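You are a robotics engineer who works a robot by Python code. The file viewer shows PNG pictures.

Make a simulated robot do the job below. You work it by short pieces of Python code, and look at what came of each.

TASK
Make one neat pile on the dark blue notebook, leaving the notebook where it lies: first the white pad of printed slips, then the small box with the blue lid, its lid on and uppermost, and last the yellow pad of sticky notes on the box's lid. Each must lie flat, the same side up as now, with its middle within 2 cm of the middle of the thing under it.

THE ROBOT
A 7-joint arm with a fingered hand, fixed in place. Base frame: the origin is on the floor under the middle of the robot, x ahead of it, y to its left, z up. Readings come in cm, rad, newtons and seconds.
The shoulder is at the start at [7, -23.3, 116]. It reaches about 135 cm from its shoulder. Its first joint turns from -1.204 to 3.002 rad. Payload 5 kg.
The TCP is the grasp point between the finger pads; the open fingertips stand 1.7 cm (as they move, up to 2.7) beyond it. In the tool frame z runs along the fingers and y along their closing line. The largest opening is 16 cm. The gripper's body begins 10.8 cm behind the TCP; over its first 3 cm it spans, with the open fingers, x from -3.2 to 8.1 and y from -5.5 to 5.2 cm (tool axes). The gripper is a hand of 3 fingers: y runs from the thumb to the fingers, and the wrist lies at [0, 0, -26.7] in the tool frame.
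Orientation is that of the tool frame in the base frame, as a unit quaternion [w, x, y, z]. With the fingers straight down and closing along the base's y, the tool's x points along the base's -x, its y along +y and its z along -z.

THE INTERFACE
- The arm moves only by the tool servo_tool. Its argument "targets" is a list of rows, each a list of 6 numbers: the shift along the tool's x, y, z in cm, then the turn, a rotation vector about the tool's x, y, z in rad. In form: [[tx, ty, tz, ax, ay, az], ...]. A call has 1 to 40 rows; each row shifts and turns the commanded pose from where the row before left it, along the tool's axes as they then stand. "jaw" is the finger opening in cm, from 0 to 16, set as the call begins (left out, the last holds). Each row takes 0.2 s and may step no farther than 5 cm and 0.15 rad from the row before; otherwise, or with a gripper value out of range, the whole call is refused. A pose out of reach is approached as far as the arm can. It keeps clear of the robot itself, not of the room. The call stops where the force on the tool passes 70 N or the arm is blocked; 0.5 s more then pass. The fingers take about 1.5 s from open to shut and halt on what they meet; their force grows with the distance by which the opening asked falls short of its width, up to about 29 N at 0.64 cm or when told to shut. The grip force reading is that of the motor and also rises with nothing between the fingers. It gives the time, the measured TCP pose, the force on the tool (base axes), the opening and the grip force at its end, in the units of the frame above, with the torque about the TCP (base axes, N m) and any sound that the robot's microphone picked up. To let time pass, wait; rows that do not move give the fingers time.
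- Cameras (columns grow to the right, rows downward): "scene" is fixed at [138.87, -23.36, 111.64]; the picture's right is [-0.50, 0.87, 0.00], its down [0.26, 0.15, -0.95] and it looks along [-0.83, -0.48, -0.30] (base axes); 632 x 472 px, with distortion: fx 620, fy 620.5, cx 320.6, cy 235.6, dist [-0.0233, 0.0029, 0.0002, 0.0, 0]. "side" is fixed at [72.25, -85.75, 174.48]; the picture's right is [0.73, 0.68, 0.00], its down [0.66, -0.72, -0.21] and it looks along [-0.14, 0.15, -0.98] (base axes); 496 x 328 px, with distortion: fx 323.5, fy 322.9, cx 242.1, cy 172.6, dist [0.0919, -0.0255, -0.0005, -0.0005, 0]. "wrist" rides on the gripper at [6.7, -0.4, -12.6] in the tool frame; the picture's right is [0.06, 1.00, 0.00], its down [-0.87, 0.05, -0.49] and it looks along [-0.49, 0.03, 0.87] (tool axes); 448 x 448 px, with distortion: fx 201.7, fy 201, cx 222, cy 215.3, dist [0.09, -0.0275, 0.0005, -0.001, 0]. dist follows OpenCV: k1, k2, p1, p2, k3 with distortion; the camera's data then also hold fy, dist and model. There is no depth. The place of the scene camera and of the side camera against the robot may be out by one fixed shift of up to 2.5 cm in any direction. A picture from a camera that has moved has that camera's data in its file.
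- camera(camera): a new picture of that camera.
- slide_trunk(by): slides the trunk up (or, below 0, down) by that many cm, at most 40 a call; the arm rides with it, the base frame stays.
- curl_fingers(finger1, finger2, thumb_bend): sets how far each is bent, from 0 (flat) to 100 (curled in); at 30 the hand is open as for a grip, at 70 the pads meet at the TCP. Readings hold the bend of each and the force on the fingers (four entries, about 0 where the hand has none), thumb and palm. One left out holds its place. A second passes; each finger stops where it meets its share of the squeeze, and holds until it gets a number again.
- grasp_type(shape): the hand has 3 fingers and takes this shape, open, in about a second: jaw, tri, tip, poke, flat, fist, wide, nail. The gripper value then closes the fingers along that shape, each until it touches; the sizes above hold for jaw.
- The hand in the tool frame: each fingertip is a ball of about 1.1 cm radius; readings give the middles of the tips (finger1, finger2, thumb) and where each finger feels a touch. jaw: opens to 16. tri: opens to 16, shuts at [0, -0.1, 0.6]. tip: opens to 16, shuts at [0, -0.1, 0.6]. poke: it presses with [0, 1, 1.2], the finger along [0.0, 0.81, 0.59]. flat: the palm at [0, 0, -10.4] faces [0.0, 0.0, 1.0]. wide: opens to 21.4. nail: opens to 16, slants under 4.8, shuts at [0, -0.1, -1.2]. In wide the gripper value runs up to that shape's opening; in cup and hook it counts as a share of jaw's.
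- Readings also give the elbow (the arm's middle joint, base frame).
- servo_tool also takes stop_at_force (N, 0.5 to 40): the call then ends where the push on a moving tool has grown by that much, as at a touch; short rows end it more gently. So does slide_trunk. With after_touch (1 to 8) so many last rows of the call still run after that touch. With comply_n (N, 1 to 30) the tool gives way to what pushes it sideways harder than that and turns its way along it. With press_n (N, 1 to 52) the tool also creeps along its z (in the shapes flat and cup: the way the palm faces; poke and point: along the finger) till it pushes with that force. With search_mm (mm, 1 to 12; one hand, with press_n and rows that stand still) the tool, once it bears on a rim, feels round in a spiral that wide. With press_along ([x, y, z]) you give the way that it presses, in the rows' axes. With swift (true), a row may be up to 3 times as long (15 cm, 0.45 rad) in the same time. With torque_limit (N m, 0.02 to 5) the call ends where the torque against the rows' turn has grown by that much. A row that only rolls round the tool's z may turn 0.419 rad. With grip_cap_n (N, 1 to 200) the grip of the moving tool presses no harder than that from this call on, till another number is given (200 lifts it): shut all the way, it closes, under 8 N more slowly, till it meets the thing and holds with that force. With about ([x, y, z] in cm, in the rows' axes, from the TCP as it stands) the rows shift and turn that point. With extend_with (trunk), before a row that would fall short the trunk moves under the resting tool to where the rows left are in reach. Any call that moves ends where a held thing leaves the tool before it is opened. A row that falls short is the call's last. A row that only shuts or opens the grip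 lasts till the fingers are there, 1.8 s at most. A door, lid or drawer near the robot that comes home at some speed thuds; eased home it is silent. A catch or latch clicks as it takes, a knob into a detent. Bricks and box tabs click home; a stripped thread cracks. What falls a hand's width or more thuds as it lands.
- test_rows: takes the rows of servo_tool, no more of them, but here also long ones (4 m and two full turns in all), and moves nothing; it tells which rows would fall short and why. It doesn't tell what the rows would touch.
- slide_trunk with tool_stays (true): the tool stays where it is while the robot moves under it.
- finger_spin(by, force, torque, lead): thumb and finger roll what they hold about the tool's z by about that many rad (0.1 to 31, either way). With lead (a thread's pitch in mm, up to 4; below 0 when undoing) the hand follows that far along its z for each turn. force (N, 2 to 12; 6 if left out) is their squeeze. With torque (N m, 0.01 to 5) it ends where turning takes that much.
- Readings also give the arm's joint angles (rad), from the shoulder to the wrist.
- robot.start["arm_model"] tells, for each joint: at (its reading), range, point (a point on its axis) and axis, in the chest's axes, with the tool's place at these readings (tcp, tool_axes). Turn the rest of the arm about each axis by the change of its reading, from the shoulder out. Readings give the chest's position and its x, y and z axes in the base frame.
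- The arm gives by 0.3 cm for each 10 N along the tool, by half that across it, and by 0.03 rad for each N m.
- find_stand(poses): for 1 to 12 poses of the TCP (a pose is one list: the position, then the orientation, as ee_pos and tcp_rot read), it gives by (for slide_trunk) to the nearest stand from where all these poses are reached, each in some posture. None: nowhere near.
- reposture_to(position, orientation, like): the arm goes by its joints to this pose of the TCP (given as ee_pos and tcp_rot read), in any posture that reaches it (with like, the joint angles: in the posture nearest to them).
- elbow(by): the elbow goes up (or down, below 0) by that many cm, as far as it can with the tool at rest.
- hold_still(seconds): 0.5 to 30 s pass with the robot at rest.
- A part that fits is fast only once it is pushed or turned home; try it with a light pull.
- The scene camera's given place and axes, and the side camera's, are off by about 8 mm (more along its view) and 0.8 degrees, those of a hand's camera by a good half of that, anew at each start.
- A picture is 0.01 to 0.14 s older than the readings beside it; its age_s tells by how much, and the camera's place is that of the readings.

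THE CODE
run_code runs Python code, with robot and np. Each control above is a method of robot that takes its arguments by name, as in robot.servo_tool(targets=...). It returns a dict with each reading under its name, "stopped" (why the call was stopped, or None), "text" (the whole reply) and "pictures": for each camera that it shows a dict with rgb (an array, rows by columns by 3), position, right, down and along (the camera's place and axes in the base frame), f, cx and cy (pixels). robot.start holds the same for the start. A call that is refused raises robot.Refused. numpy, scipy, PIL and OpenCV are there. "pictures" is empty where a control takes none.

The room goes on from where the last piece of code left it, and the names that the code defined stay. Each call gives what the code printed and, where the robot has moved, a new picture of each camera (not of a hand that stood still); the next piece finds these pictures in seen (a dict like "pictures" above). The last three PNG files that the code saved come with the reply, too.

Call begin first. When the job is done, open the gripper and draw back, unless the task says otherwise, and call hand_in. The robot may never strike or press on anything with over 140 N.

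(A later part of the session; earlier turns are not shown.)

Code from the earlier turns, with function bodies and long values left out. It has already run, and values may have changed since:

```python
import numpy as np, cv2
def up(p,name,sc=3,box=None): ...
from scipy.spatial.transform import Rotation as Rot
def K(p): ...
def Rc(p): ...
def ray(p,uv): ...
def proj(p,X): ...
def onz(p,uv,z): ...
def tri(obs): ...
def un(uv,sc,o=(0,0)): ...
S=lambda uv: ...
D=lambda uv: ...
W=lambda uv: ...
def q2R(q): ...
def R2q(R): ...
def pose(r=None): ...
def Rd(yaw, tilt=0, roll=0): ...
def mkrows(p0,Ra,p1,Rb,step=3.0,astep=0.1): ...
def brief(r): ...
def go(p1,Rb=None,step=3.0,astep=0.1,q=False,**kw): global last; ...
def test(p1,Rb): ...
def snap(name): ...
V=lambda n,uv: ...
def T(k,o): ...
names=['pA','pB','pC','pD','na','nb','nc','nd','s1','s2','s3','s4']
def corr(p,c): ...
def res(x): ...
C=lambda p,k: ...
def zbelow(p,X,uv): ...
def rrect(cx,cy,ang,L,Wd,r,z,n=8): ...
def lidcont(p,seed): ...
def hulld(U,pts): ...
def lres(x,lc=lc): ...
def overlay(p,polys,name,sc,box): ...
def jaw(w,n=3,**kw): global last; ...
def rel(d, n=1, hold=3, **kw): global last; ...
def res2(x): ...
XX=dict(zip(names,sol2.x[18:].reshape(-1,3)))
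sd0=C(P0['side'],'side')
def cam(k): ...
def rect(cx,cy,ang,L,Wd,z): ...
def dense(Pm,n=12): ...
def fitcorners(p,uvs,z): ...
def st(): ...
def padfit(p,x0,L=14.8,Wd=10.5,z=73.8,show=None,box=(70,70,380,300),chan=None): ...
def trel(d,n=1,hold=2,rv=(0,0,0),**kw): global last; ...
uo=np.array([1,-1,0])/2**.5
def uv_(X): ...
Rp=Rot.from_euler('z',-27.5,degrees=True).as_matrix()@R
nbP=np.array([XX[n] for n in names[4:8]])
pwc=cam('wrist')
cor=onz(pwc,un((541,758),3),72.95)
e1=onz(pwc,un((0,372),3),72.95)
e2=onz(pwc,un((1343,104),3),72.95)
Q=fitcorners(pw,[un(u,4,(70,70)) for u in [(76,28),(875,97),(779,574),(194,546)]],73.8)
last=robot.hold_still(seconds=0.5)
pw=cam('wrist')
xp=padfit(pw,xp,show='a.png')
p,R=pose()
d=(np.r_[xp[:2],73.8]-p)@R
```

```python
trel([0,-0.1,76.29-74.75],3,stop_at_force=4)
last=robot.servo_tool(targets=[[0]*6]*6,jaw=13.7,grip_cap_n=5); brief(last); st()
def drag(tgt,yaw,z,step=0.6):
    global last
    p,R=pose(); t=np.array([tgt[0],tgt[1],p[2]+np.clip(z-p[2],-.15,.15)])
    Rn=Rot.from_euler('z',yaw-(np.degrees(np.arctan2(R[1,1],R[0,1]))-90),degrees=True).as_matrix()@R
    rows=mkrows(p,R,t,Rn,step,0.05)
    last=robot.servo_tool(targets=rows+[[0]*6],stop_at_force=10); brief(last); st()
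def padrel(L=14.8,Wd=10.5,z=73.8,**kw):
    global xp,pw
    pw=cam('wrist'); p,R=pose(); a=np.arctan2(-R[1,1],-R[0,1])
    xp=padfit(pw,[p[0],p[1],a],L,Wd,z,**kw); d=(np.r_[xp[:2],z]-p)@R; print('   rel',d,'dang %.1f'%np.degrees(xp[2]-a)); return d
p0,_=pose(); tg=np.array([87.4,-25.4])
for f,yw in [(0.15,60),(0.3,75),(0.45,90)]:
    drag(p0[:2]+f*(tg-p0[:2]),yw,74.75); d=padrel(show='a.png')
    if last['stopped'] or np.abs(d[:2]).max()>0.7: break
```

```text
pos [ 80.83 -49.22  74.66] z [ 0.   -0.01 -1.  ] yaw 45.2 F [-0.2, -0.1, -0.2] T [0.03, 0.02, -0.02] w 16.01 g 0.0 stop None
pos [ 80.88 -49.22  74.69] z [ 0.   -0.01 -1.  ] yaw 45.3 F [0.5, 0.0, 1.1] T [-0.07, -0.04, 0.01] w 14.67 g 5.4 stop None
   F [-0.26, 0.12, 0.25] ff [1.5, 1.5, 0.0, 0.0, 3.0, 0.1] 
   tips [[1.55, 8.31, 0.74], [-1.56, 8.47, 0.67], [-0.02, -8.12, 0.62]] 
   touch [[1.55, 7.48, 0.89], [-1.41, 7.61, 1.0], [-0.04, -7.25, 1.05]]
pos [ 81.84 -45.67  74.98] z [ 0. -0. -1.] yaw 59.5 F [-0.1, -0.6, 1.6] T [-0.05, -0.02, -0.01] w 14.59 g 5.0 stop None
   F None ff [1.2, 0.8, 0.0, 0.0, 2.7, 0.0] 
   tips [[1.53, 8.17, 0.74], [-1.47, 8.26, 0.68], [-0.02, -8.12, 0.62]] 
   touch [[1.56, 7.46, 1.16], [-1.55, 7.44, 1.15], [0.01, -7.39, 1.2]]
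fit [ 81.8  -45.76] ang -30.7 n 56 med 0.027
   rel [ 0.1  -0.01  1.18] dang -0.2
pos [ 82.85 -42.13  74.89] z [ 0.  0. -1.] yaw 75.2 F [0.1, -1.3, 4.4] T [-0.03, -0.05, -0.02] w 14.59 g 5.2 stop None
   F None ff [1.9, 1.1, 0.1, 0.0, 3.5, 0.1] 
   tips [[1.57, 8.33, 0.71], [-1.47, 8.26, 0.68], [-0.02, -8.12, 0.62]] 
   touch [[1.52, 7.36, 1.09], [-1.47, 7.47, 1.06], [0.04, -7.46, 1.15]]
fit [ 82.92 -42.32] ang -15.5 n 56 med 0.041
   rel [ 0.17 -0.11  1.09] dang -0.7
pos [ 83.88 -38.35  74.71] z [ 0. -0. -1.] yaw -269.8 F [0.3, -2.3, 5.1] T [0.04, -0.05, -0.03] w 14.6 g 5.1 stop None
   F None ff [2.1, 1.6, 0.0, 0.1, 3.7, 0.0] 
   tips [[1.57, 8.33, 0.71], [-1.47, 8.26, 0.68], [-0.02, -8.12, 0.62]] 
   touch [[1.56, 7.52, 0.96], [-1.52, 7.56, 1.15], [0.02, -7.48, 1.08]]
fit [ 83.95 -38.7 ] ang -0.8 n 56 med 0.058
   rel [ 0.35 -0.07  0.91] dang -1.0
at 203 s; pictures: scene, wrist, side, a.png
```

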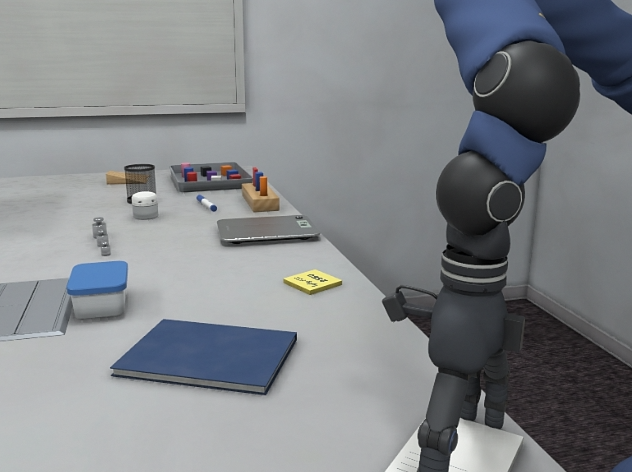

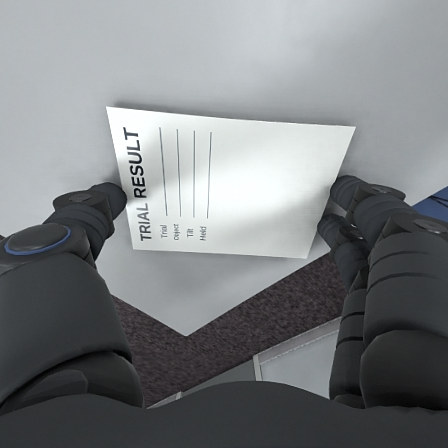

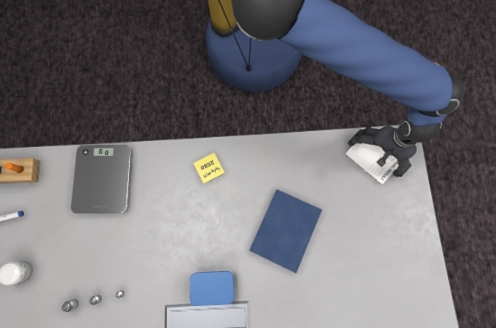

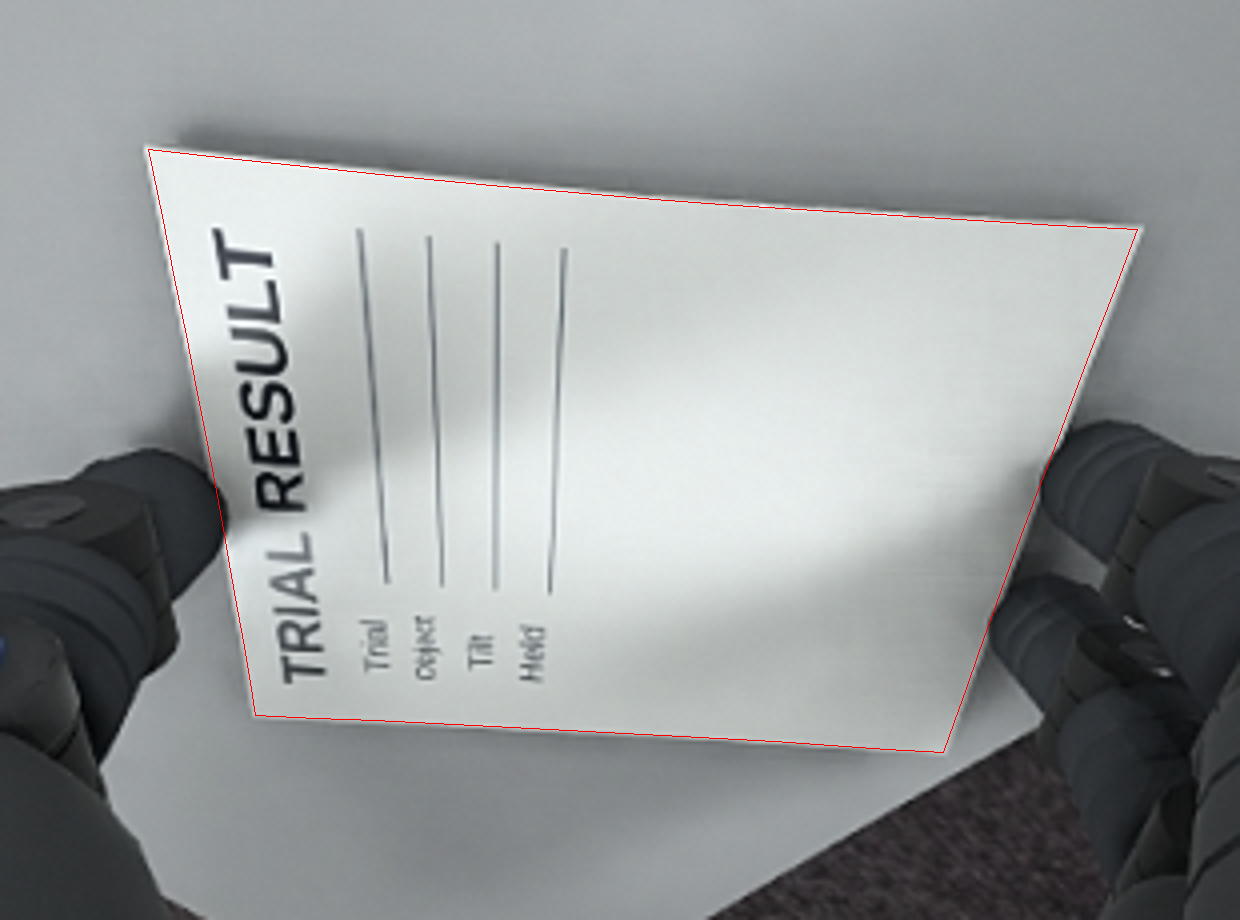

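```python
p0,_=pose(); tg=np.array([87.05,-25.2])
for f in [0.3,0.6,0.82,1.0]:
    drag(p0[:2]+f*(tg-p0[:2]),90,74.85); d=padrel(show='a.png')
    if last['stopped'] or np.abs(d[:2]).max()>0.9: break
n1=np.array([-0.72,0.693]);n2=np.array([0.693,0.72])
print('COM margins',(xp[:2]-cor[:2])@n1,(xp[:2]-cor[:2])@n2)
p,R=pose(); T_=np.array(last['fingertips'])@R.T+p; print(T_,(T_[:,:2]-cor[:2])@n1,(T_[:,:2]-cor[:2])@n2)
```

```text
pos [ 84.94 -34.53  74.8 ] z [ 0.01 -0.   -1.  ] yaw -270.0 F [-0.1, -0.8, 2.3] T [-0.02, -0.01, -0.04] w 14.58 g 5.2 stop None
   F None ff [2.3, 1.2, 0.0, 0.0, 3.4, 0.0] 
   tips [[1.57, 8.33, 0.71], [-1.47, 8.26, 0.68], [-0.02, -8.12, 0.62]] 
   touch [[1.54, 7.38, 0.97], [-1.51, 7.47, 1.02], [-0.04, -7.43, 1.13]]
fit [ 84.85 -34.74] ang -1.5 n 56 med 0.074
   rel [0.21 0.1  1.  ] dang -1.5
pos [ 85.77 -30.43  75.03] z [ 0.01 -0.   -1.  ] yaw 89.8 F [0.2, -1.2, 3.8] T [-0.02, -0.14, 0.02] w 14.34 g 5.1 stop None
   F None ff [2.0, 0.9, 0.0, 0.1, 3.4, 0.0] 
   tips [[1.49, 8.23, 0.74], [-1.49, 8.14, 0.66], [0.05, -8.08, 0.62]] 
   touch [[1.52, 7.44, 1.09], [-1.49, 7.44, 1.06], [-0.02, -7.44, 1.29]]
fit [ 85.79 -30.88] ang -1.0 n 56 med 0.026
   rel [ 0.45 -0.01  1.23] dang -0.8
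pos [ 86.4  -27.69  75.04] z [ 0.01 -0.   -1.  ] yaw 89.8 F [-0.2, -2.7, 6.7] T [-0.03, -0.05, -0.04] w 14.28 g 5.2 stop None
   F None ff [2.5, 1.4, 0.0, 0.1, 5.0, 0.1] 
   tips [[1.5, 8.15, 0.71], [-1.54, 8.12, 0.71], [-0.04, -8.18, 0.47]] 
   touch [[1.51, 7.33, 1.08], [-1.5, 7.33, 1.12], [0.03, -7.48, 1.25]]
fit [ 86.47 -28.08] ang -1.0 n 52 med 0.072
   rel [ 0.39 -0.06  1.24] dang -0.8
pos [ 86.49 -27.25  75.  ] z [ 0.01  0.   -1.  ] yaw 89.9 F [0.5, 0.0, 3.5] T [-0.04, 0.04, -0.02] w 14.27 g 4.5 stop None
   F None ff [2.6, 1.2, 0.1, 0.1, 3.4, 0.0] 
   tips [[1.5, 8.15, 0.71], [-1.54, 8.12, 0.71], [-0.04, -8.18, 0.47]] 
   touch [[1.48, 7.26, 0.98], [-1.47, 7.26, 1.02], [0.0, -7.48, 1.25]]
fit [ 86.68 -27.68] ang -1.0 n 56 med 0.061
   rel [ 0.43 -0.17  1.2 ] dang -0.9
COM margins -4.76022203354354 -6.040358356829025
[[ 78.35 -28.74  74.17]
 [ 78.38 -25.7   74.18]
 [ 94.68 -27.22  74.65]] [  0.51   2.59 -10.2 ] [-12.58 -10.36  -0.17]
at 210 s; pictures: scene, wrist, side, a.png
```

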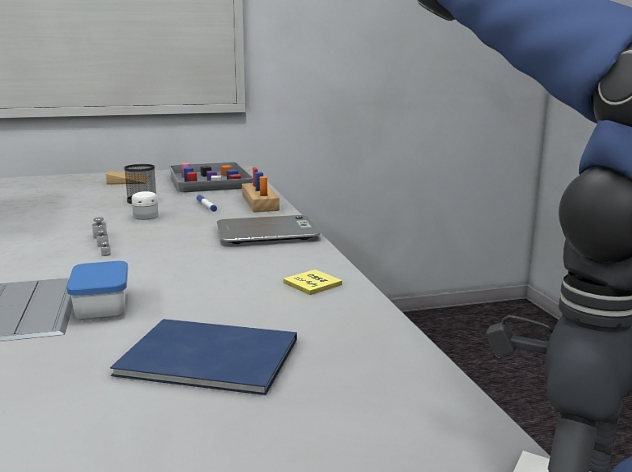

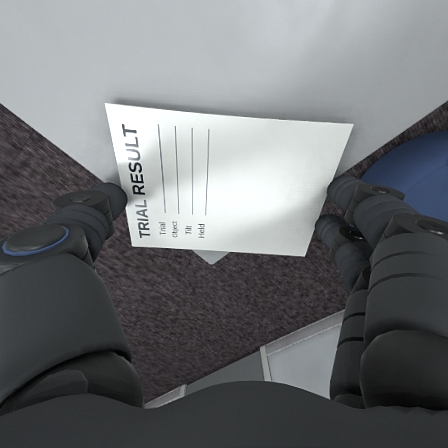

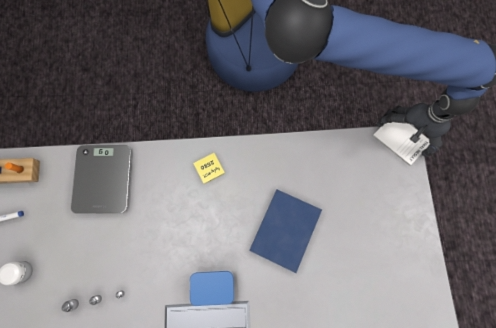

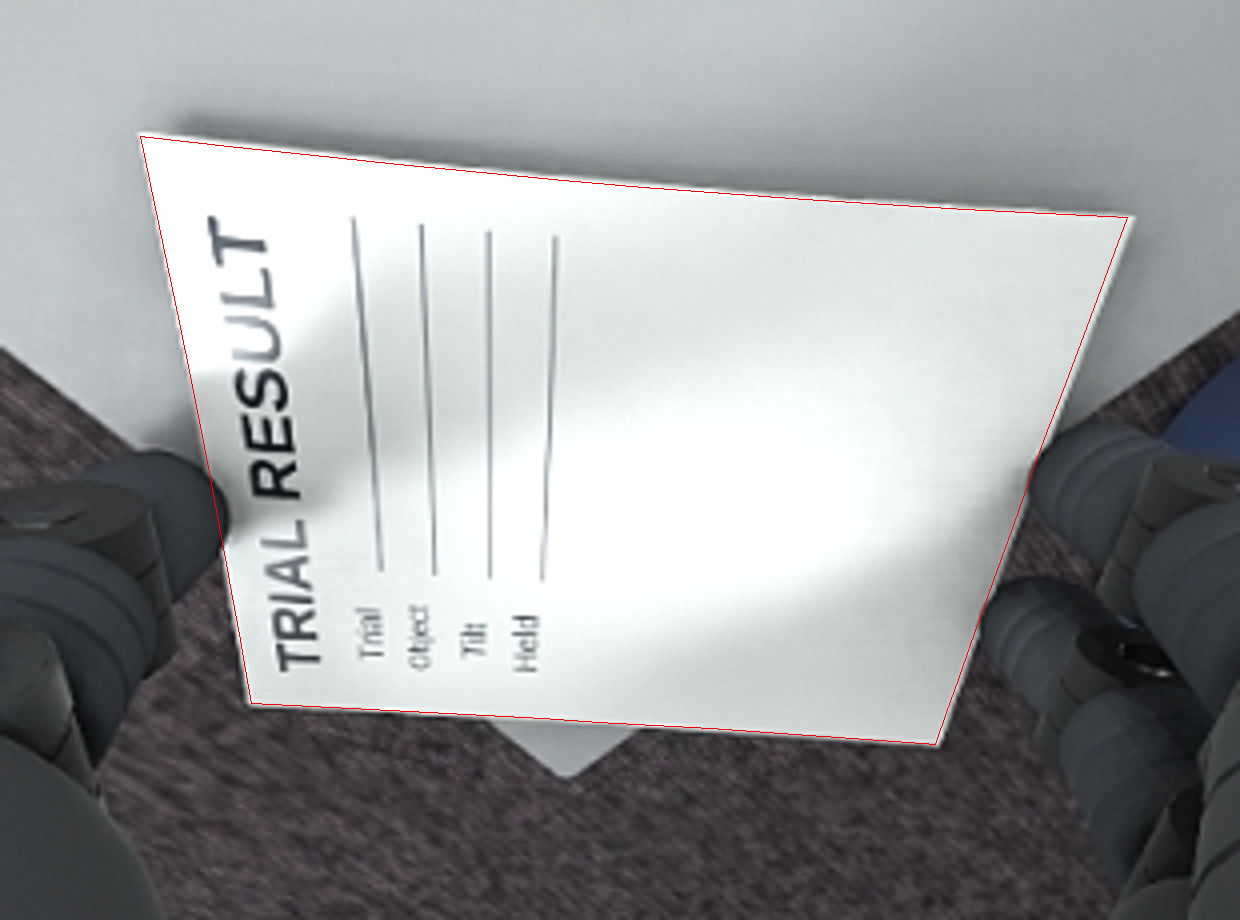

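```python
print(last['text'])
p,R=pose()
test([87.1,-25.0,74.0],Rd(90))
print(robot.find_stand(poses=[[87.1,-25.0,74.0]+R2q(Rd(90)),[87.1,-25.0,78.0]+R2q(Rd(90))])['text'])
```

```text
time: 210.0
ee_pos: [86.49, -27.25, 75.0]
tcp_rot: [0.006, -0.707, 0.708, -0.004]
force: [0.5, 0.0, 3.5]
torque: [-0.04, 0.04, -0.02]
width: 14.27
gripper_force: 4.5
shape: jaw
bend: [35.0, 35.0, 35.0]
finger forces: [2.6, 1.2, 0.1, 0.1, 3.4, 0.0]
fingertips: [[1.5, 8.15, 0.71], [-1.54, 8.12, 0.71], [-0.04, -8.18, 0.47]]
touch: [[1.48, 7.26, 0.98], [-1.47, 7.26, 1.02], [0.0, -7.48, 1.25]]
joint angles: [-1.147, 2.56, 0.953, 1.559, -1.187, 0.337, -0.632]
elbow: [52.23, -51.63, 124.12]
out of reach, approached as far as the arm can: row 2 (row 2: joint 1, 2 at its end (1 is at the shoulder); short by 0.7 cm and 0.0 rad)
joints allow a turn about the tool's z of: [3.665, -2.269]
trunk travel left (down, up): [-45.0, 49.0]
chest position: [0.41, -0.38, 106.01]
chest axes: [[1.0, 0.0001, -0.0046], [-0.0001, 1.0, 0.0038], [0.0046, -0.0038, 1.0]]
would fall short: row 1 (row 1: joint 1, 2 at its end (1 is at the shoulder); short by 2.3 cm and 0.017 rad; another posture of the arm reaches the last pose; with extend_with the robot looks for a place from which the rows are in reach)
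fingertips at the last pose, as now bent (base frame): [[79.0, -26.5, 73.0], [79.0, -23.5, 73.0], [95.3, -24.9, 73.2]]
by: 0.0
at 210 s; pictures: scene, wrist, side
```

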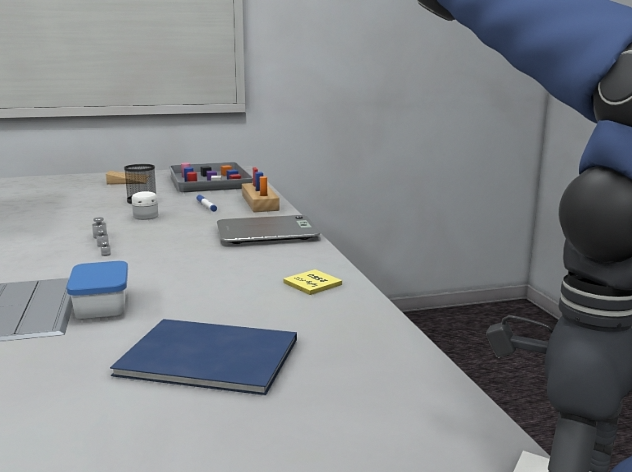

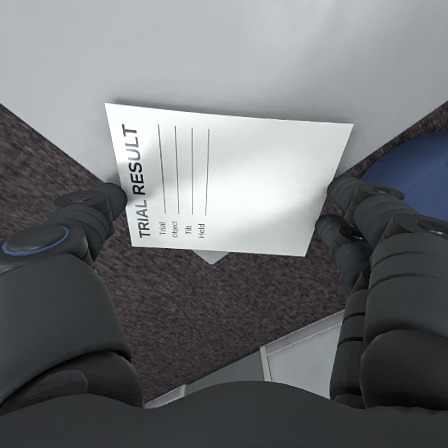

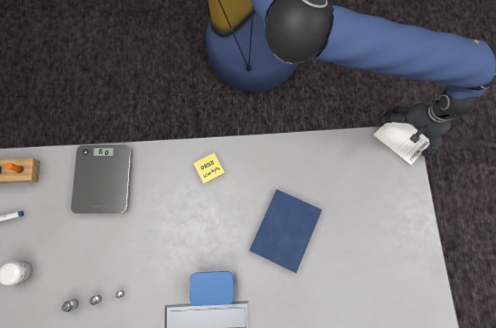

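```python
jaw(16,4,grip_cap_n=200); brief(last)
trel([0.5,0,-4],4)
last=robot.slide_trunk(by=-10,tool_stays=True); print(last['text'])
for z in (74,78): test([87.2,-24.8,z],Rd(90))
```

```text
pos [ 86.53 -27.26  75.03] z [ 0.01  0.   -1.  ] yaw 89.9 F [0.3, -1.2, 1.0] T [0.02, 0.0, 0.0] w 16.01 g 0.0 stop None
pos [ 86.26 -27.53  78.71] z [ 0.01  0.   -1.  ] yaw 89.9 F [-0.3, 0.4, 0.4] T [0.0, 0.01, -0.02] w 16.01 g 0.0 stop None
time: 216.4
ee_pos: [86.54, -27.62, 78.68]
tcp_rot: [0.006, -0.707, 0.708, -0.004]
force: [-0.9, 0.1, 0.3]
torque: [-0.02, -0.02, 0.01]
width: 16.01
gripper_force: 0.1
shape: jaw
bend: [30.0, 30.0, 30.0]
finger forces: [0.0, 0.0, 0.0, 0.0, 0.0, 0.0]
fingertips: [[1.45, 9.05, 0.61], [-1.39, 8.97, 0.75], [-0.01, -9.2, 0.54]]
joint angles: [-1.028, 2.557, 1.038, 1.513, -1.372, 0.442, -0.712]
elbow: [49.7, -51.76, 119.99]
trunk travel left (down, up): [-35.1, 58.9]
chest position: [0.52, -0.44, 96.2]
chest axes: [[1.0, 0.0, -0.0049], [0.0, 1.0, 0.0039], [0.0049, -0.0039, 1.0]]
would fall short: row 2 (row 2: joint 1, 2, 5 at its end (1 is at the shoulder); short by 0.6 cm and 0.0 rad; another posture of the arm reaches the last pose; with extend_with the robot looks for a place from which the rows are in reach)
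fingertips at the last pose, as now bent (base frame): [[78.0, -26.3, 73.4], [78.0, -23.3, 73.3], [96.2, -24.8, 73.4]]
would fall short: row 1 (row 1: joint 2, 5 at its end (1 is at the shoulder); short by 0.9 cm and 0.017 rad; another posture of the arm reaches the last pose; with extend_with the robot looks for a place from which the rows are in reach)
fingertips at the last pose, as now bent (base frame): [[78.0, -26.3, 77.4], [78.0, -23.3, 77.3], [96.2, -24.8, 77.4]]
at 216 s; pictures: scene, wrist, side
```

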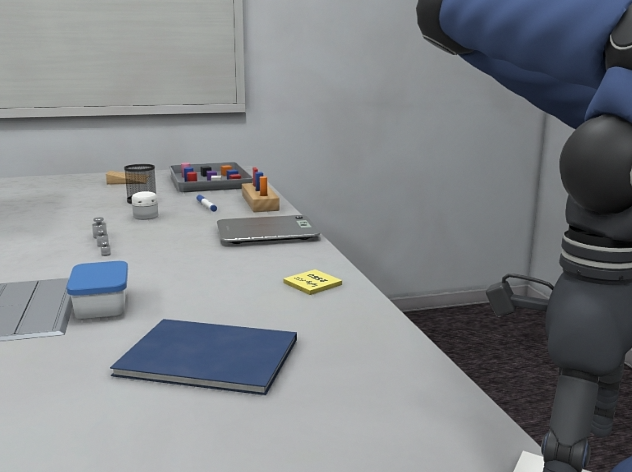

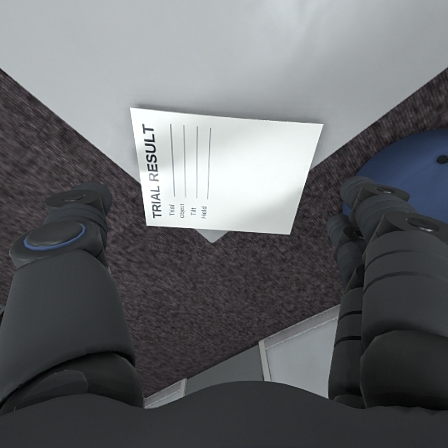

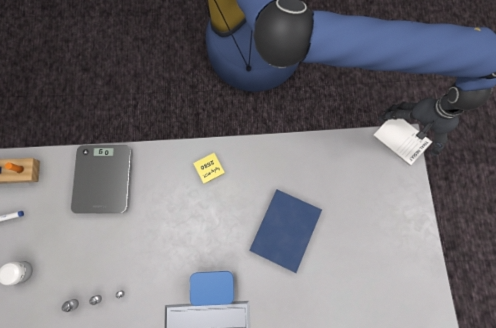

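```python
for y in (-26.2,-25.7):
  for tl in (0,2,3):
    for z in (74,77):
        p0,Ra=pose(); r=robot.test_rows(targets=mkrows(p0,Ra,[87.0,y,z],Rd(90,tl),1,0.14)); print(y,tl,z,r['text'].split('\n')[0][:110])
```

```text
-26.2 0 74 every row is in reach
-26.2 0 77 every row is in reach
-26.2 2 74 every row is in reach
-26.2 2 77 every row is in reach
-26.2 3 74 every row is in reach
-26.2 3 77 every row is in reach
-25.7 0 74 every row is in reach
-25.7 0 77 every row is in reach
-25.7 2 74 every row is in reach
-25.7 2 77 every row is in reach
-25.7 3 74 every row is in reach
-25.7 3 77 every row is in reach
at 216 s; pictures: scene, wrist, side
```

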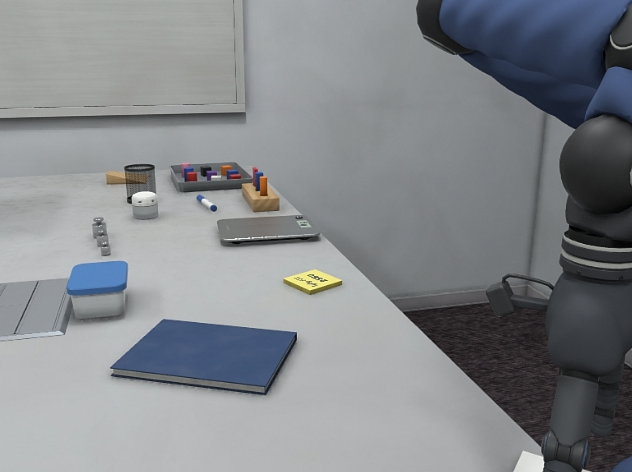

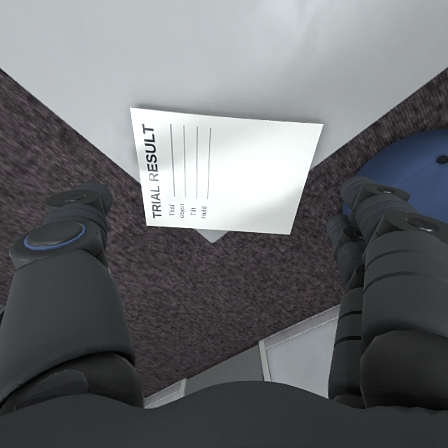

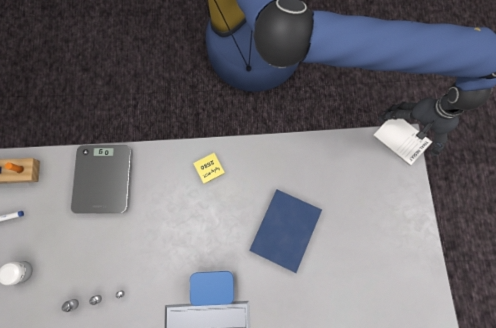

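```python
d=padrel()
go([xp[0],xp[1],76.2],Rd(89.2,1.0,-0.3),step=1)
last=robot.hold_still(seconds=0.5); d=padrel()
p,R=pose()
trel([d[0],d[1],p[2]-74.75],3,stop_at_force=4)
last=robot.servo_tool(targets=[[0]*6]*6,jaw=13.7,grip_cap_n=5); brief(last); st()
d=padrel(); p,R=pose()
drag(p[:2]+np.array([87.0,-25.7])-xp[:2],90,74.8,step=0.4); print(last['text'])
d=padrel(show='a.png')
print('COM margins',(xp[:2]-cor[:2])@n1,(xp[:2]-cor[:2])@n2)
p,R=pose(); T_=np.array(last['fingertips'])@R.T+p; print(T_,(T_[:,:2]-cor[:2])@n1,(T_[:,:2]-cor[:2])@n2)
```

```text
fit [ 86.59 -27.77] ang -1.1 n 56 med 0.041
   rel [0.16 0.02 4.88] dang -1.0
pos [ 86.28 -27.82  76.13] z [-0.01  0.02 -1.  ] yaw 89.4 F [0.1, -0.5, -0.8] T [0.02, 0.02, 0.03] w 16.01 g 0.1 stop None
fit [ 86.56 -27.75] ang -1.0 n 56 med 0.014
   rel [-0.   -0.27  2.3 ] dang -0.4
pos [ 86.71 -27.74  74.86] z [-0.01  0.02 -1.  ] yaw 89.4 F [0.4, 0.5, -0.3] T [0.01, -0.03, -0.01] w 16.01 g 0.0 stop None
pos [ 86.72 -27.73  74.86] z [-0.01  0.02 -1.  ] yaw 89.4 F [-0.4, -0.4, 3.9] T [-0.01, 0.04, 0.01] w 14.37 g 5.2 stop None
   F [0.13, -0.03, 0.79] ff [2.1, 2.0, 0.0, 0.0, 3.5, 0.1] 
   tips [[1.48, 8.19, 0.66], [-1.58, 8.05, 0.71], [0.09, -8.29, 0.54]] 
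   touch [[1.46, 7.4, 1.11], [-1.45, 7.38, 1.19], [-0.01, -7.42, 1.0]]
fit [ 86.71 -27.77] ang -1.2 n 56 med 0.057
   rel [0.06 0.   1.06] dang -0.5
pos [ 87.06 -25.68  74.83] z [-0.01  0.02 -1.  ] yaw 89.8 F [-0.3, -1.9, 3.5] T [-0.02, -0.01, 0.0] w 14.44 g 5.3 stop None
   F None ff [2.0, 1.9, 0.0, 0.0, 4.0, 0.0] 
   tips [[1.48, 8.19, 0.66], [-1.58, 8.05, 0.71], [-0.07, -8.3, 0.59]] 
   touch [[1.56, 7.39, 1.12], [-1.49, 7.45, 1.15], [0.02, -7.37, 0.97]]
time: 223.3
ee_pos: [87.06, -25.68, 74.83]
tcp_rot: [0.005, -0.706, 0.708, 0.01]
force: [-0.3, -1.9, 3.5]
torque: [-0.02, -0.01, 0.0]
width: 14.44
gripper_force: 5.3
shape: jaw
bend: [34.0, 35.0, 34.0]
finger forces: [2.0, 1.9, 0.0, 0.0, 4.0, 0.0]
fingertips: [[1.48, 8.19, 0.66], [-1.58, 8.05, 0.71], [-0.07, -8.3, 0.59]]
touch: [[1.56, 7.39, 1.12], [-1.49, 7.45, 1.15], [0.02, -7.37, 0.97]]
joint angles: [-1.126, 2.562, 1.127, 1.484, -1.403, 0.396, -0.71]
elbow: [51.79, -51.57, 115.6]
joints allow a turn about the tool's z of: [3.665, -2.269]
trunk travel left (down, up): [-35.1, 58.9]
chest position: [0.31, -0.37, 95.87]
chest axes: [[1.0, 0.0, -0.0048], [0.0001, 1.0, 0.0038], [0.0048, -0.0038, 1.0]]
fit [ 86.98 -25.79] ang -0.9 n 56 med 0.038
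   rel [0.14 0.07 1.03] dang -0.7
COM margins -3.668463470265913 -4.475760036814102
[[ 78.86 -27.12  74.2 ]
 [ 79.01 -24.06  74.21]
 [ 95.36 -25.62  74.18]] [ 1.26  3.27 -9.58] [-11.06  -8.75   1.45]
at 223 s; pictures: scene, wrist, side, a.png
```

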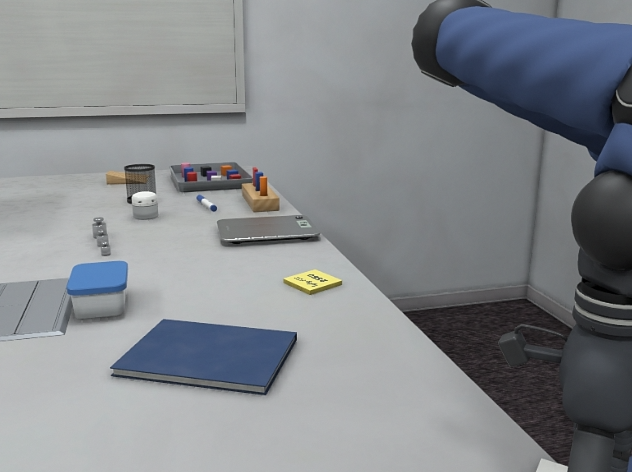

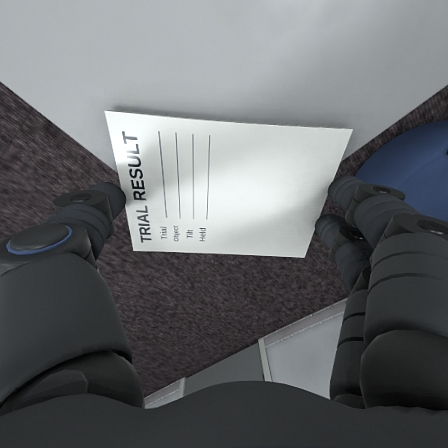

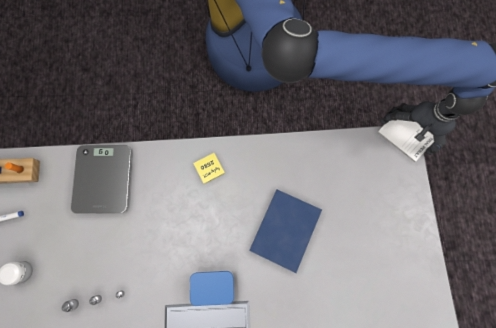

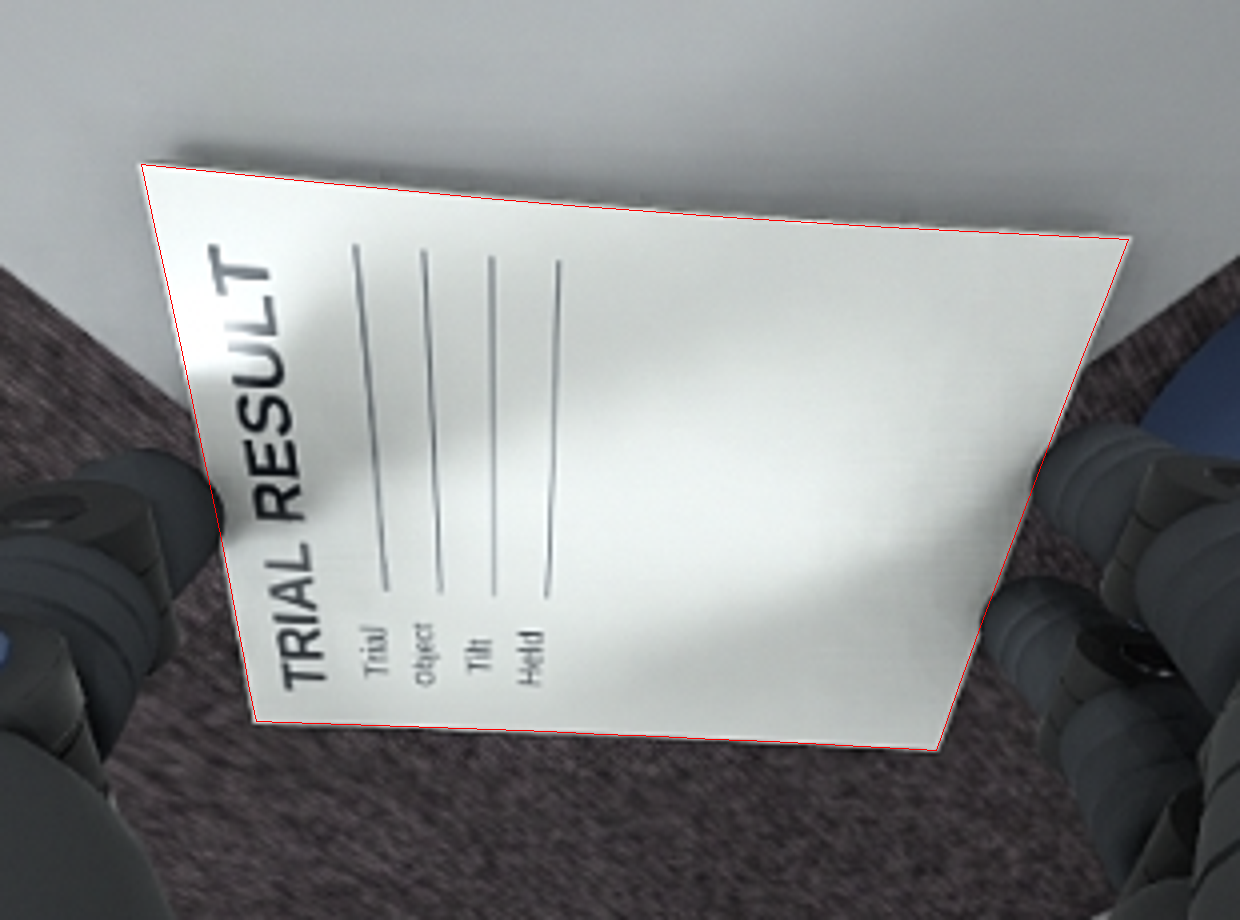

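```python
def tipsb():
    p,R=pose(); return np.array(last['fingertips'])@R.T+p
jaw(15.8,4,grip_cap_n=200); brief(last)
trel([0.1,0,tipsb()[:,2].mean()-73.4],3,stop_at_force=4); print(tipsb())
dz=tipsb()[:,2].mean()-73.36
if abs(dz)>0.1: trel([0,0,dz],1,stop_at_force=4); print(tipsb())
last=robot.servo_tool(targets=[[0]*6]*6,jaw=13.5,grip_cap_n=6); brief(last); st(); print(tipsb())
last=robot.servo_tool(targets=[[0]*6]*5,jaw=13.5,grip_cap_n=15); brief(last); st(); print(tipsb())
d=padrel(show='a.png')
```

```text
pos [ 86.85 -25.73  74.65] z [-0.01  0.02 -1.  ] yaw -270.0 F [0.5, 0.1, 0.3] T [-0.01, 0.0, 0.0] w 15.83 g 0.0 stop None
pos [ 86.91 -25.88  73.85] z [-0.01  0.02 -1.  ] yaw 89.9 F [0.7, -0.1, -0.2] T [0.03, 0.03, 0.03] w 15.83 g 0.1 stop None
[[ 78.   -27.38  73.38]
 [ 77.98 -24.43  73.23]
 [ 95.99 -25.87  73.32]]
pos [ 86.91 -25.88  73.85] z [-0.01  0.02 -1.  ] yaw 89.9 F [0.6, 0.0, 0.6] T [-0.01, 0.02, 0.03] w 14.66 g 6.1 stop None
   F [-0.07, -0.07, -0.14] ff [2.4, 2.2, 0.1, 0.0, 4.8, 0.0] 
   tips [[1.56, 8.35, 0.72], [-1.49, 8.38, 0.73], [-0.03, -8.48, 0.53]] 
   touch [[1.54, 7.4, 0.36], [-1.53, 7.39, 0.52], [-0.01, -7.41, 0.33]]
[[ 78.55 -27.41  73.17]
 [ 78.53 -24.36  73.22]
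 [ 95.39 -25.85  73.25]]
pos [ 86.91 -25.88  73.86] z [-0.01  0.02 -1.  ] yaw 89.9 F [0.3, 0.6, 0.1] T [0.01, 0.0, 0.0] w 14.49 g 15.4 stop None
   F [0.29, 0.1, 0.14] ff [7.3, 6.8, 0.0, 0.1, 14.2, 0.0] 
   tips [[1.42, 8.19, 0.68], [-1.42, 8.17, 0.73], [0.02, -8.33, 0.49]] 
   touch [[1.47, 7.41, 0.41], [-1.49, 7.41, 0.54], [0.01, -7.4, 0.31]]
[[ 78.71 -27.28  73.22]
 [ 78.74 -24.43  73.23]
 [ 95.24 -25.9   73.3 ]]
fit [ 86.96 -25.73] ang -0.5 n 55 med 0.051
   rel [-0.15 -0.05  0.06] dang -0.4
at 229 s; pictures: scene, wrist, side, a.png
```

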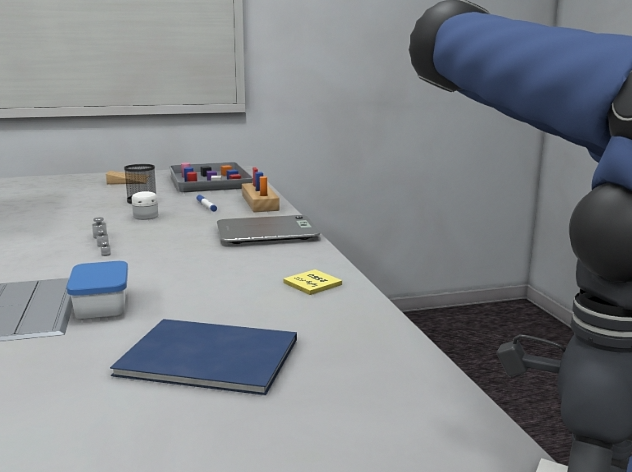

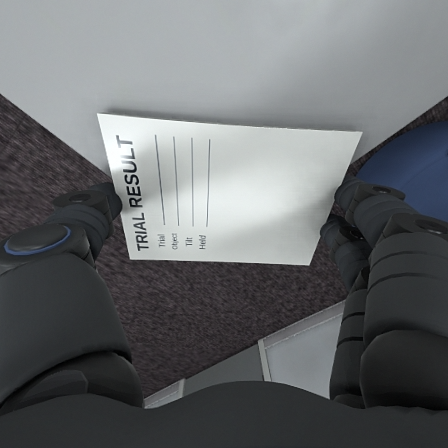

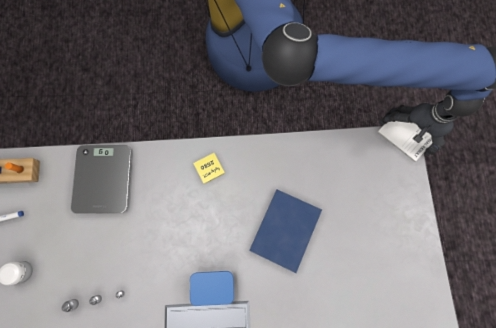

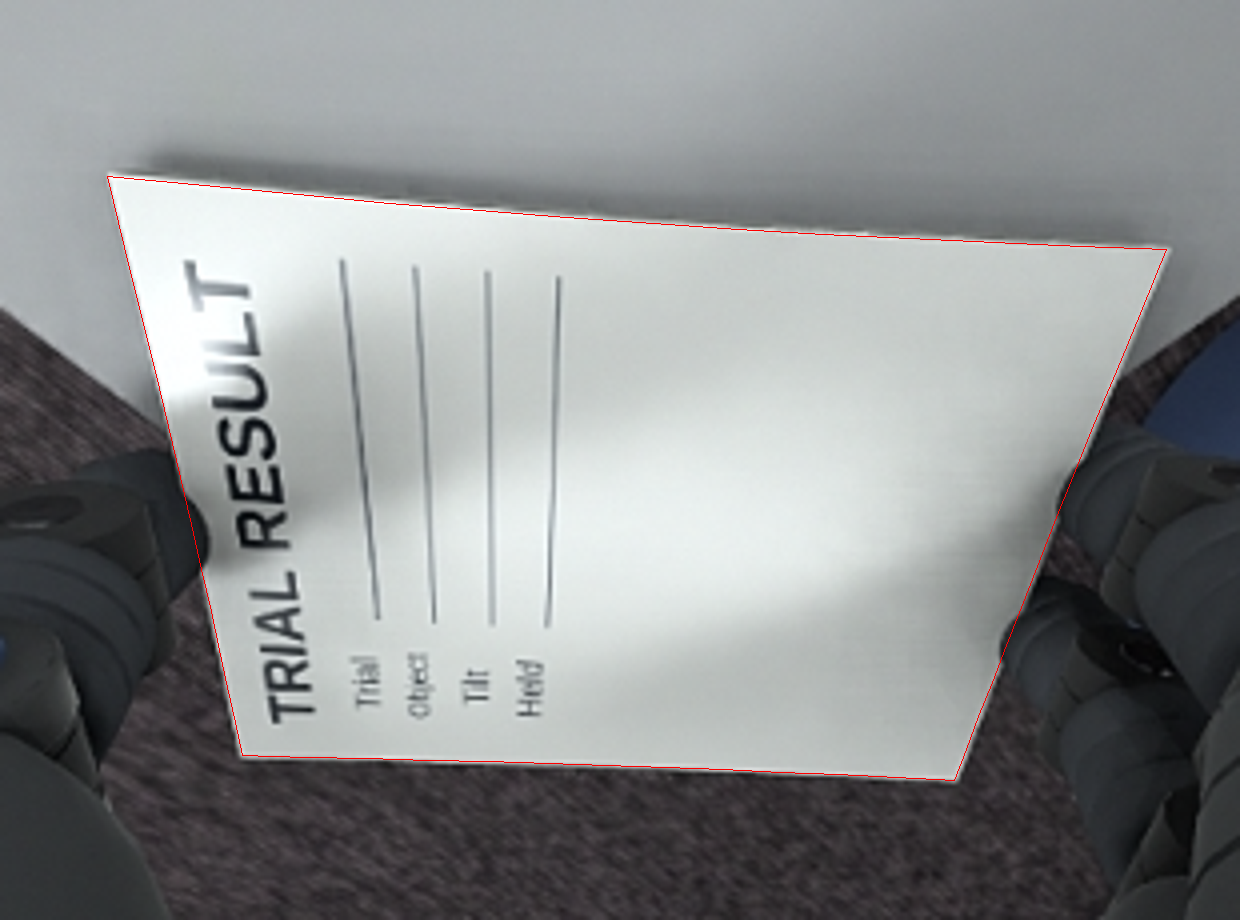

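```python
trel([0,0,-0.8],3); st()
last=robot.hold_still(seconds=2); brief(last); st()
if last['width']>14.3:
    trel([0,0,-1.2],3); st()
    p,R=pose()
    go([85.5,-36,76.0],R,step=1.0); st()
    last=robot.hold_still(seconds=2); brief(last); st()
    d=padrel(z=pose()[0][2]-0.08,show='a.png')
```

```text
pos [ 86.9  -25.72  74.76] z [-0.01  0.02 -1.  ] yaw -270.0 F [0.3, -0.1, -0.5] T [0.0, -0.01, 0.02] w 14.49 g 14.6 stop None
   F [0.2, -0.36, -1.34] ff [7.4, 7.0, 0.0, 0.1, 14.2, 0.0] 
   tips [[1.42, 8.19, 0.68], [-1.42, 8.17, 0.73], [0.02, -8.33, 0.49]] 
   touch [[1.43, 7.42, 0.53], [-1.47, 7.4, 0.54], [-0.03, -7.38, 0.25]]
pos [ 86.9  -25.72  74.78] z [-0.01  0.02 -1.  ] yaw -270.0 F [0.4, -0.2, -0.1] T [0.0, 0.0, -0.05] w 14.49 g 14.8 stop None
   F [-0.05, 0.09, -0.98] ff [7.3, 6.9, 0.0, 0.0, 14.1, 0.1] 
   tips [[1.42, 8.19, 0.68], [-1.42, 8.17, 0.73], [0.02, -8.33, 0.49]] 
   touch [[1.5, 7.41, 0.46], [-1.44, 7.41, 0.55], [0.0, -7.41, 0.3]]
pos [ 87.06 -25.77  75.78] z [-0.01  0.02 -1.  ] yaw -270.0 F [0.6, 0.0, -0.5] T [0.03, 0.01, 0.01] w 14.49 g 15.3 stop None
   F [0.2, 0.12, -0.79] ff [7.4, 6.9, 0.0, 0.0, 14.2, 0.1] 
   tips [[1.42, 8.19, 0.68], [-1.42, 8.17, 0.73], [0.02, -8.33, 0.49]] 
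   touch [[1.5, 7.37, 0.53], [-1.53, 7.38, 0.54], [-0.01, -7.36, 0.29]]
pos [ 85.38 -36.05  76.22] z [-0.01  0.02 -1.  ] yaw -270.0 F [-0.6, 0.2, -1.1] T [-0.02, 0.02, 0.02] w 14.53 g 15.0 stop None
   F None ff [8.1, 6.2, 0.0, 0.0, 14.1, 0.0] 
   tips [[1.46, 8.29, 0.68], [-1.52, 8.33, 0.68], [-0.08, -8.19, 0.59]] 
   touch [[1.56, 7.5, 0.56], [-1.49, 7.56, 0.51], [0.02, -7.36, 0.32]]
pos [ 85.38 -36.04  76.22] z [-0.01  0.02 -1.  ] yaw -270.0 F [0.3, -0.6, -1.9] T [0.0, -0.01, 0.01] w 14.53 g 14.8 stop None
   F [0.09, 0.09, -1.05] ff [7.9, 6.3, 0.0, 0.1, 14.0, 0.1] 
   tips [[1.46, 8.29, 0.68], [-1.52, 8.33, 0.68], [-0.08, -8.19, 0.59]] 
   touch [[1.6, 7.5, 0.52], [-1.49, 7.56, 0.49], [0.07, -7.27, 0.29]]
fit [ 85.29 -36.28] ang -0.8 n 53 med 0.053
   rel [0.24 0.09 0.08] dang -0.8
at 238 s; pictures: scene, wrist, side, a.png
```

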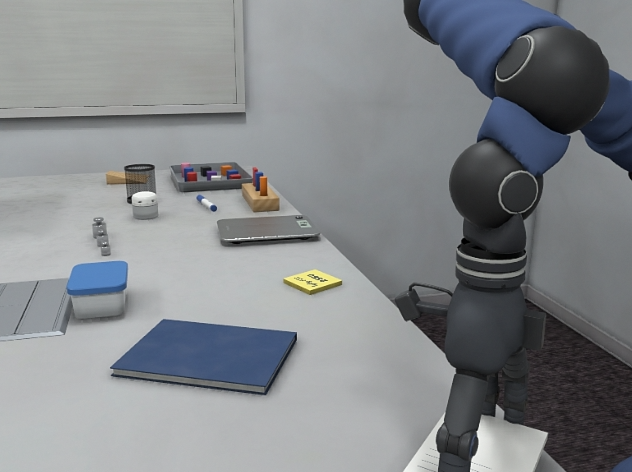

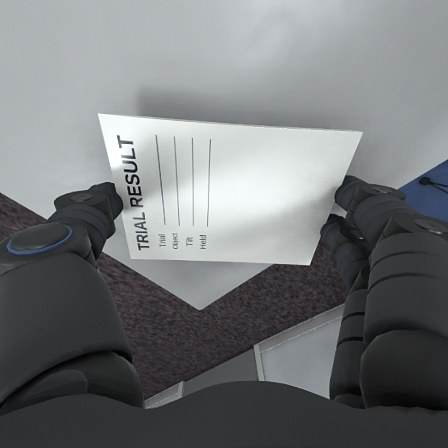

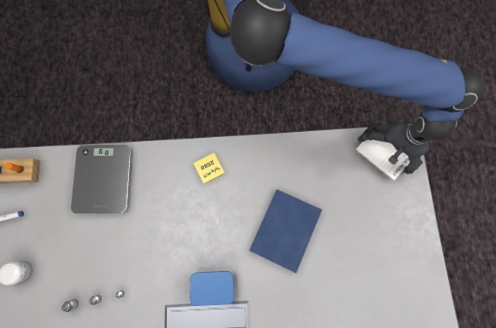

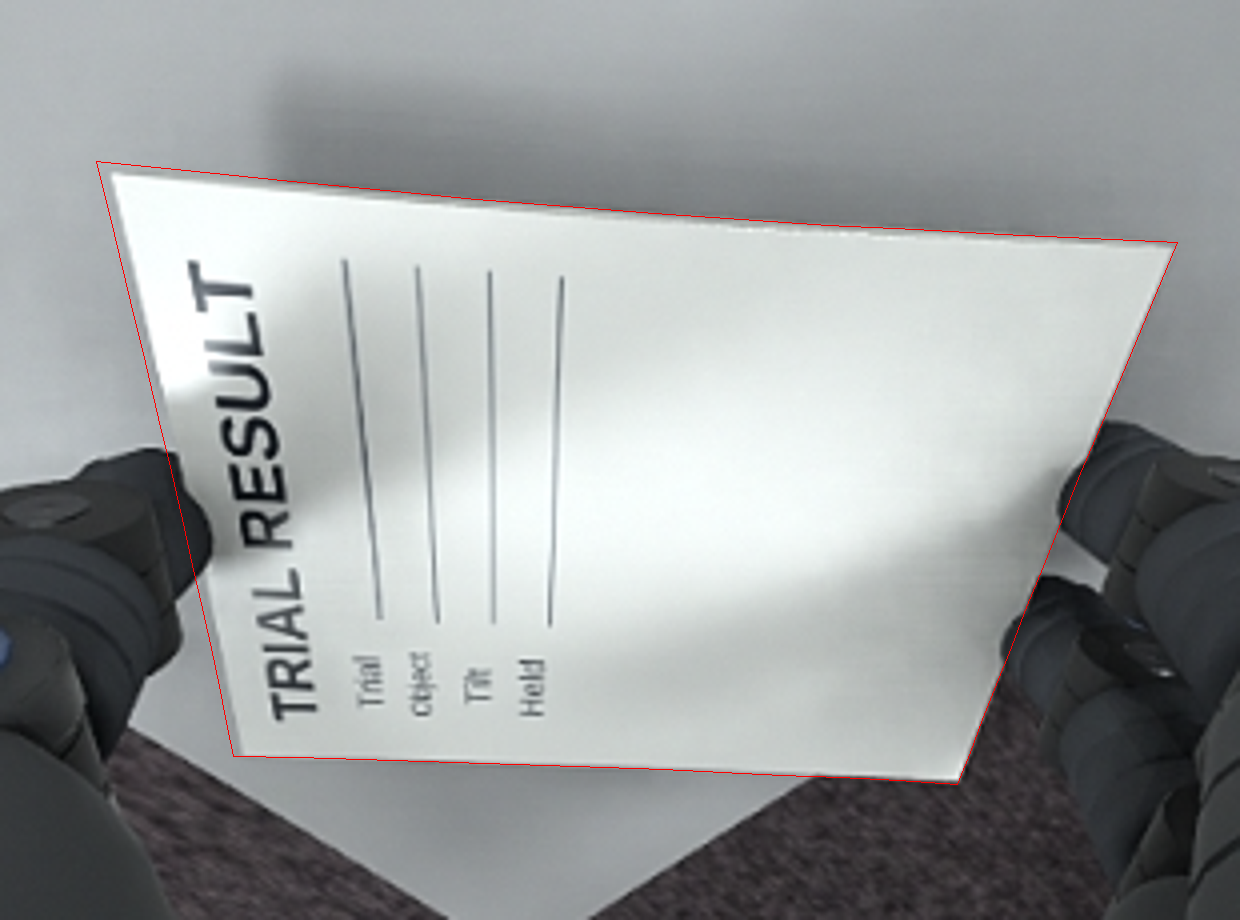

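```python
p,R=pose()
Rz=lambda a: Rot.from_euler('z',a,degrees=True).as_matrix()
Rp=Rz(-71.8)@R
test([78.54,-75.32,77.6],Rp)
go([82.5,-50,77.6],Rz(-30)@R,step=1.2,astep=0.05); st()
if not last['stopped']:
    go([78.54,-75.32,77.6],Rp,step=1.2,astep=0.05)
    last=robot.hold_still(seconds=0.6); brief(last); st()
pw=cam('wrist'); p,R=pose(); print(tipsb())
overlay(pw,[dense(nbP)],'a.png',3,(0,0,448,330))
up(cam('scene'),'b.png',5,(90,280,320,410))
```

```text
every row is in reach
fingertips at the last pose, as now bent (base frame): [[74.6, -67.8, 77.0], [77.4, -66.9, 77.1], [81.2, -83.0, 77.0]]
pos [ 82.54 -49.95  77.56] z [ 0.    0.03 -1.  ] yaw 59.9 F [0.9, 0.0, -0.4] T [0.03, 0.01, -0.02] w 14.53 g 14.7 stop None
   F None ff [7.9, 6.2, 0.0, 0.0, 14.0, 0.0] 
   tips [[1.46, 8.29, 0.68], [-1.52, 8.33, 0.68], [-0.08, -8.19, 0.59]] 
   touch [[1.48, 7.46, 0.47], [-1.51, 7.46, 0.58], [0.0, -7.29, 0.3]]
pos [ 78.66 -75.37  77.88] z [ 0.02  0.01 -1.  ] yaw 18.5 F [-0.4, 0.2, -0.2] T [0.02, 0.0, -0.02] w 14.53 g 15.2 stop None
pos [ 78.66 -75.37  77.87] z [ 0.03  0.01 -1.  ] yaw 18.5 F [-0.1, 0.3, -0.4] T [0.0, 0.01, -0.03] w 14.53 g 14.9 stop None
   F [0.0, 0.1, -1.07] ff [7.8, 6.2, 0.0, 0.1, 14.0, 0.1] 
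   tips [[1.46, 8.29, 0.68], [-1.52, 8.33, 0.68], [-0.08, -8.19, 0.59]] 
   touch [[1.44, 7.52, 0.48], [-1.49, 7.5, 0.5], [0.02, -7.32, 0.33]]
[[ 74.66 -67.97  77.15]
 [ 77.47 -66.98  77.23]
 [ 81.35 -83.11  77.28]]
at 246 s; pictures: scene, wrist, side, a.png, b.png
```

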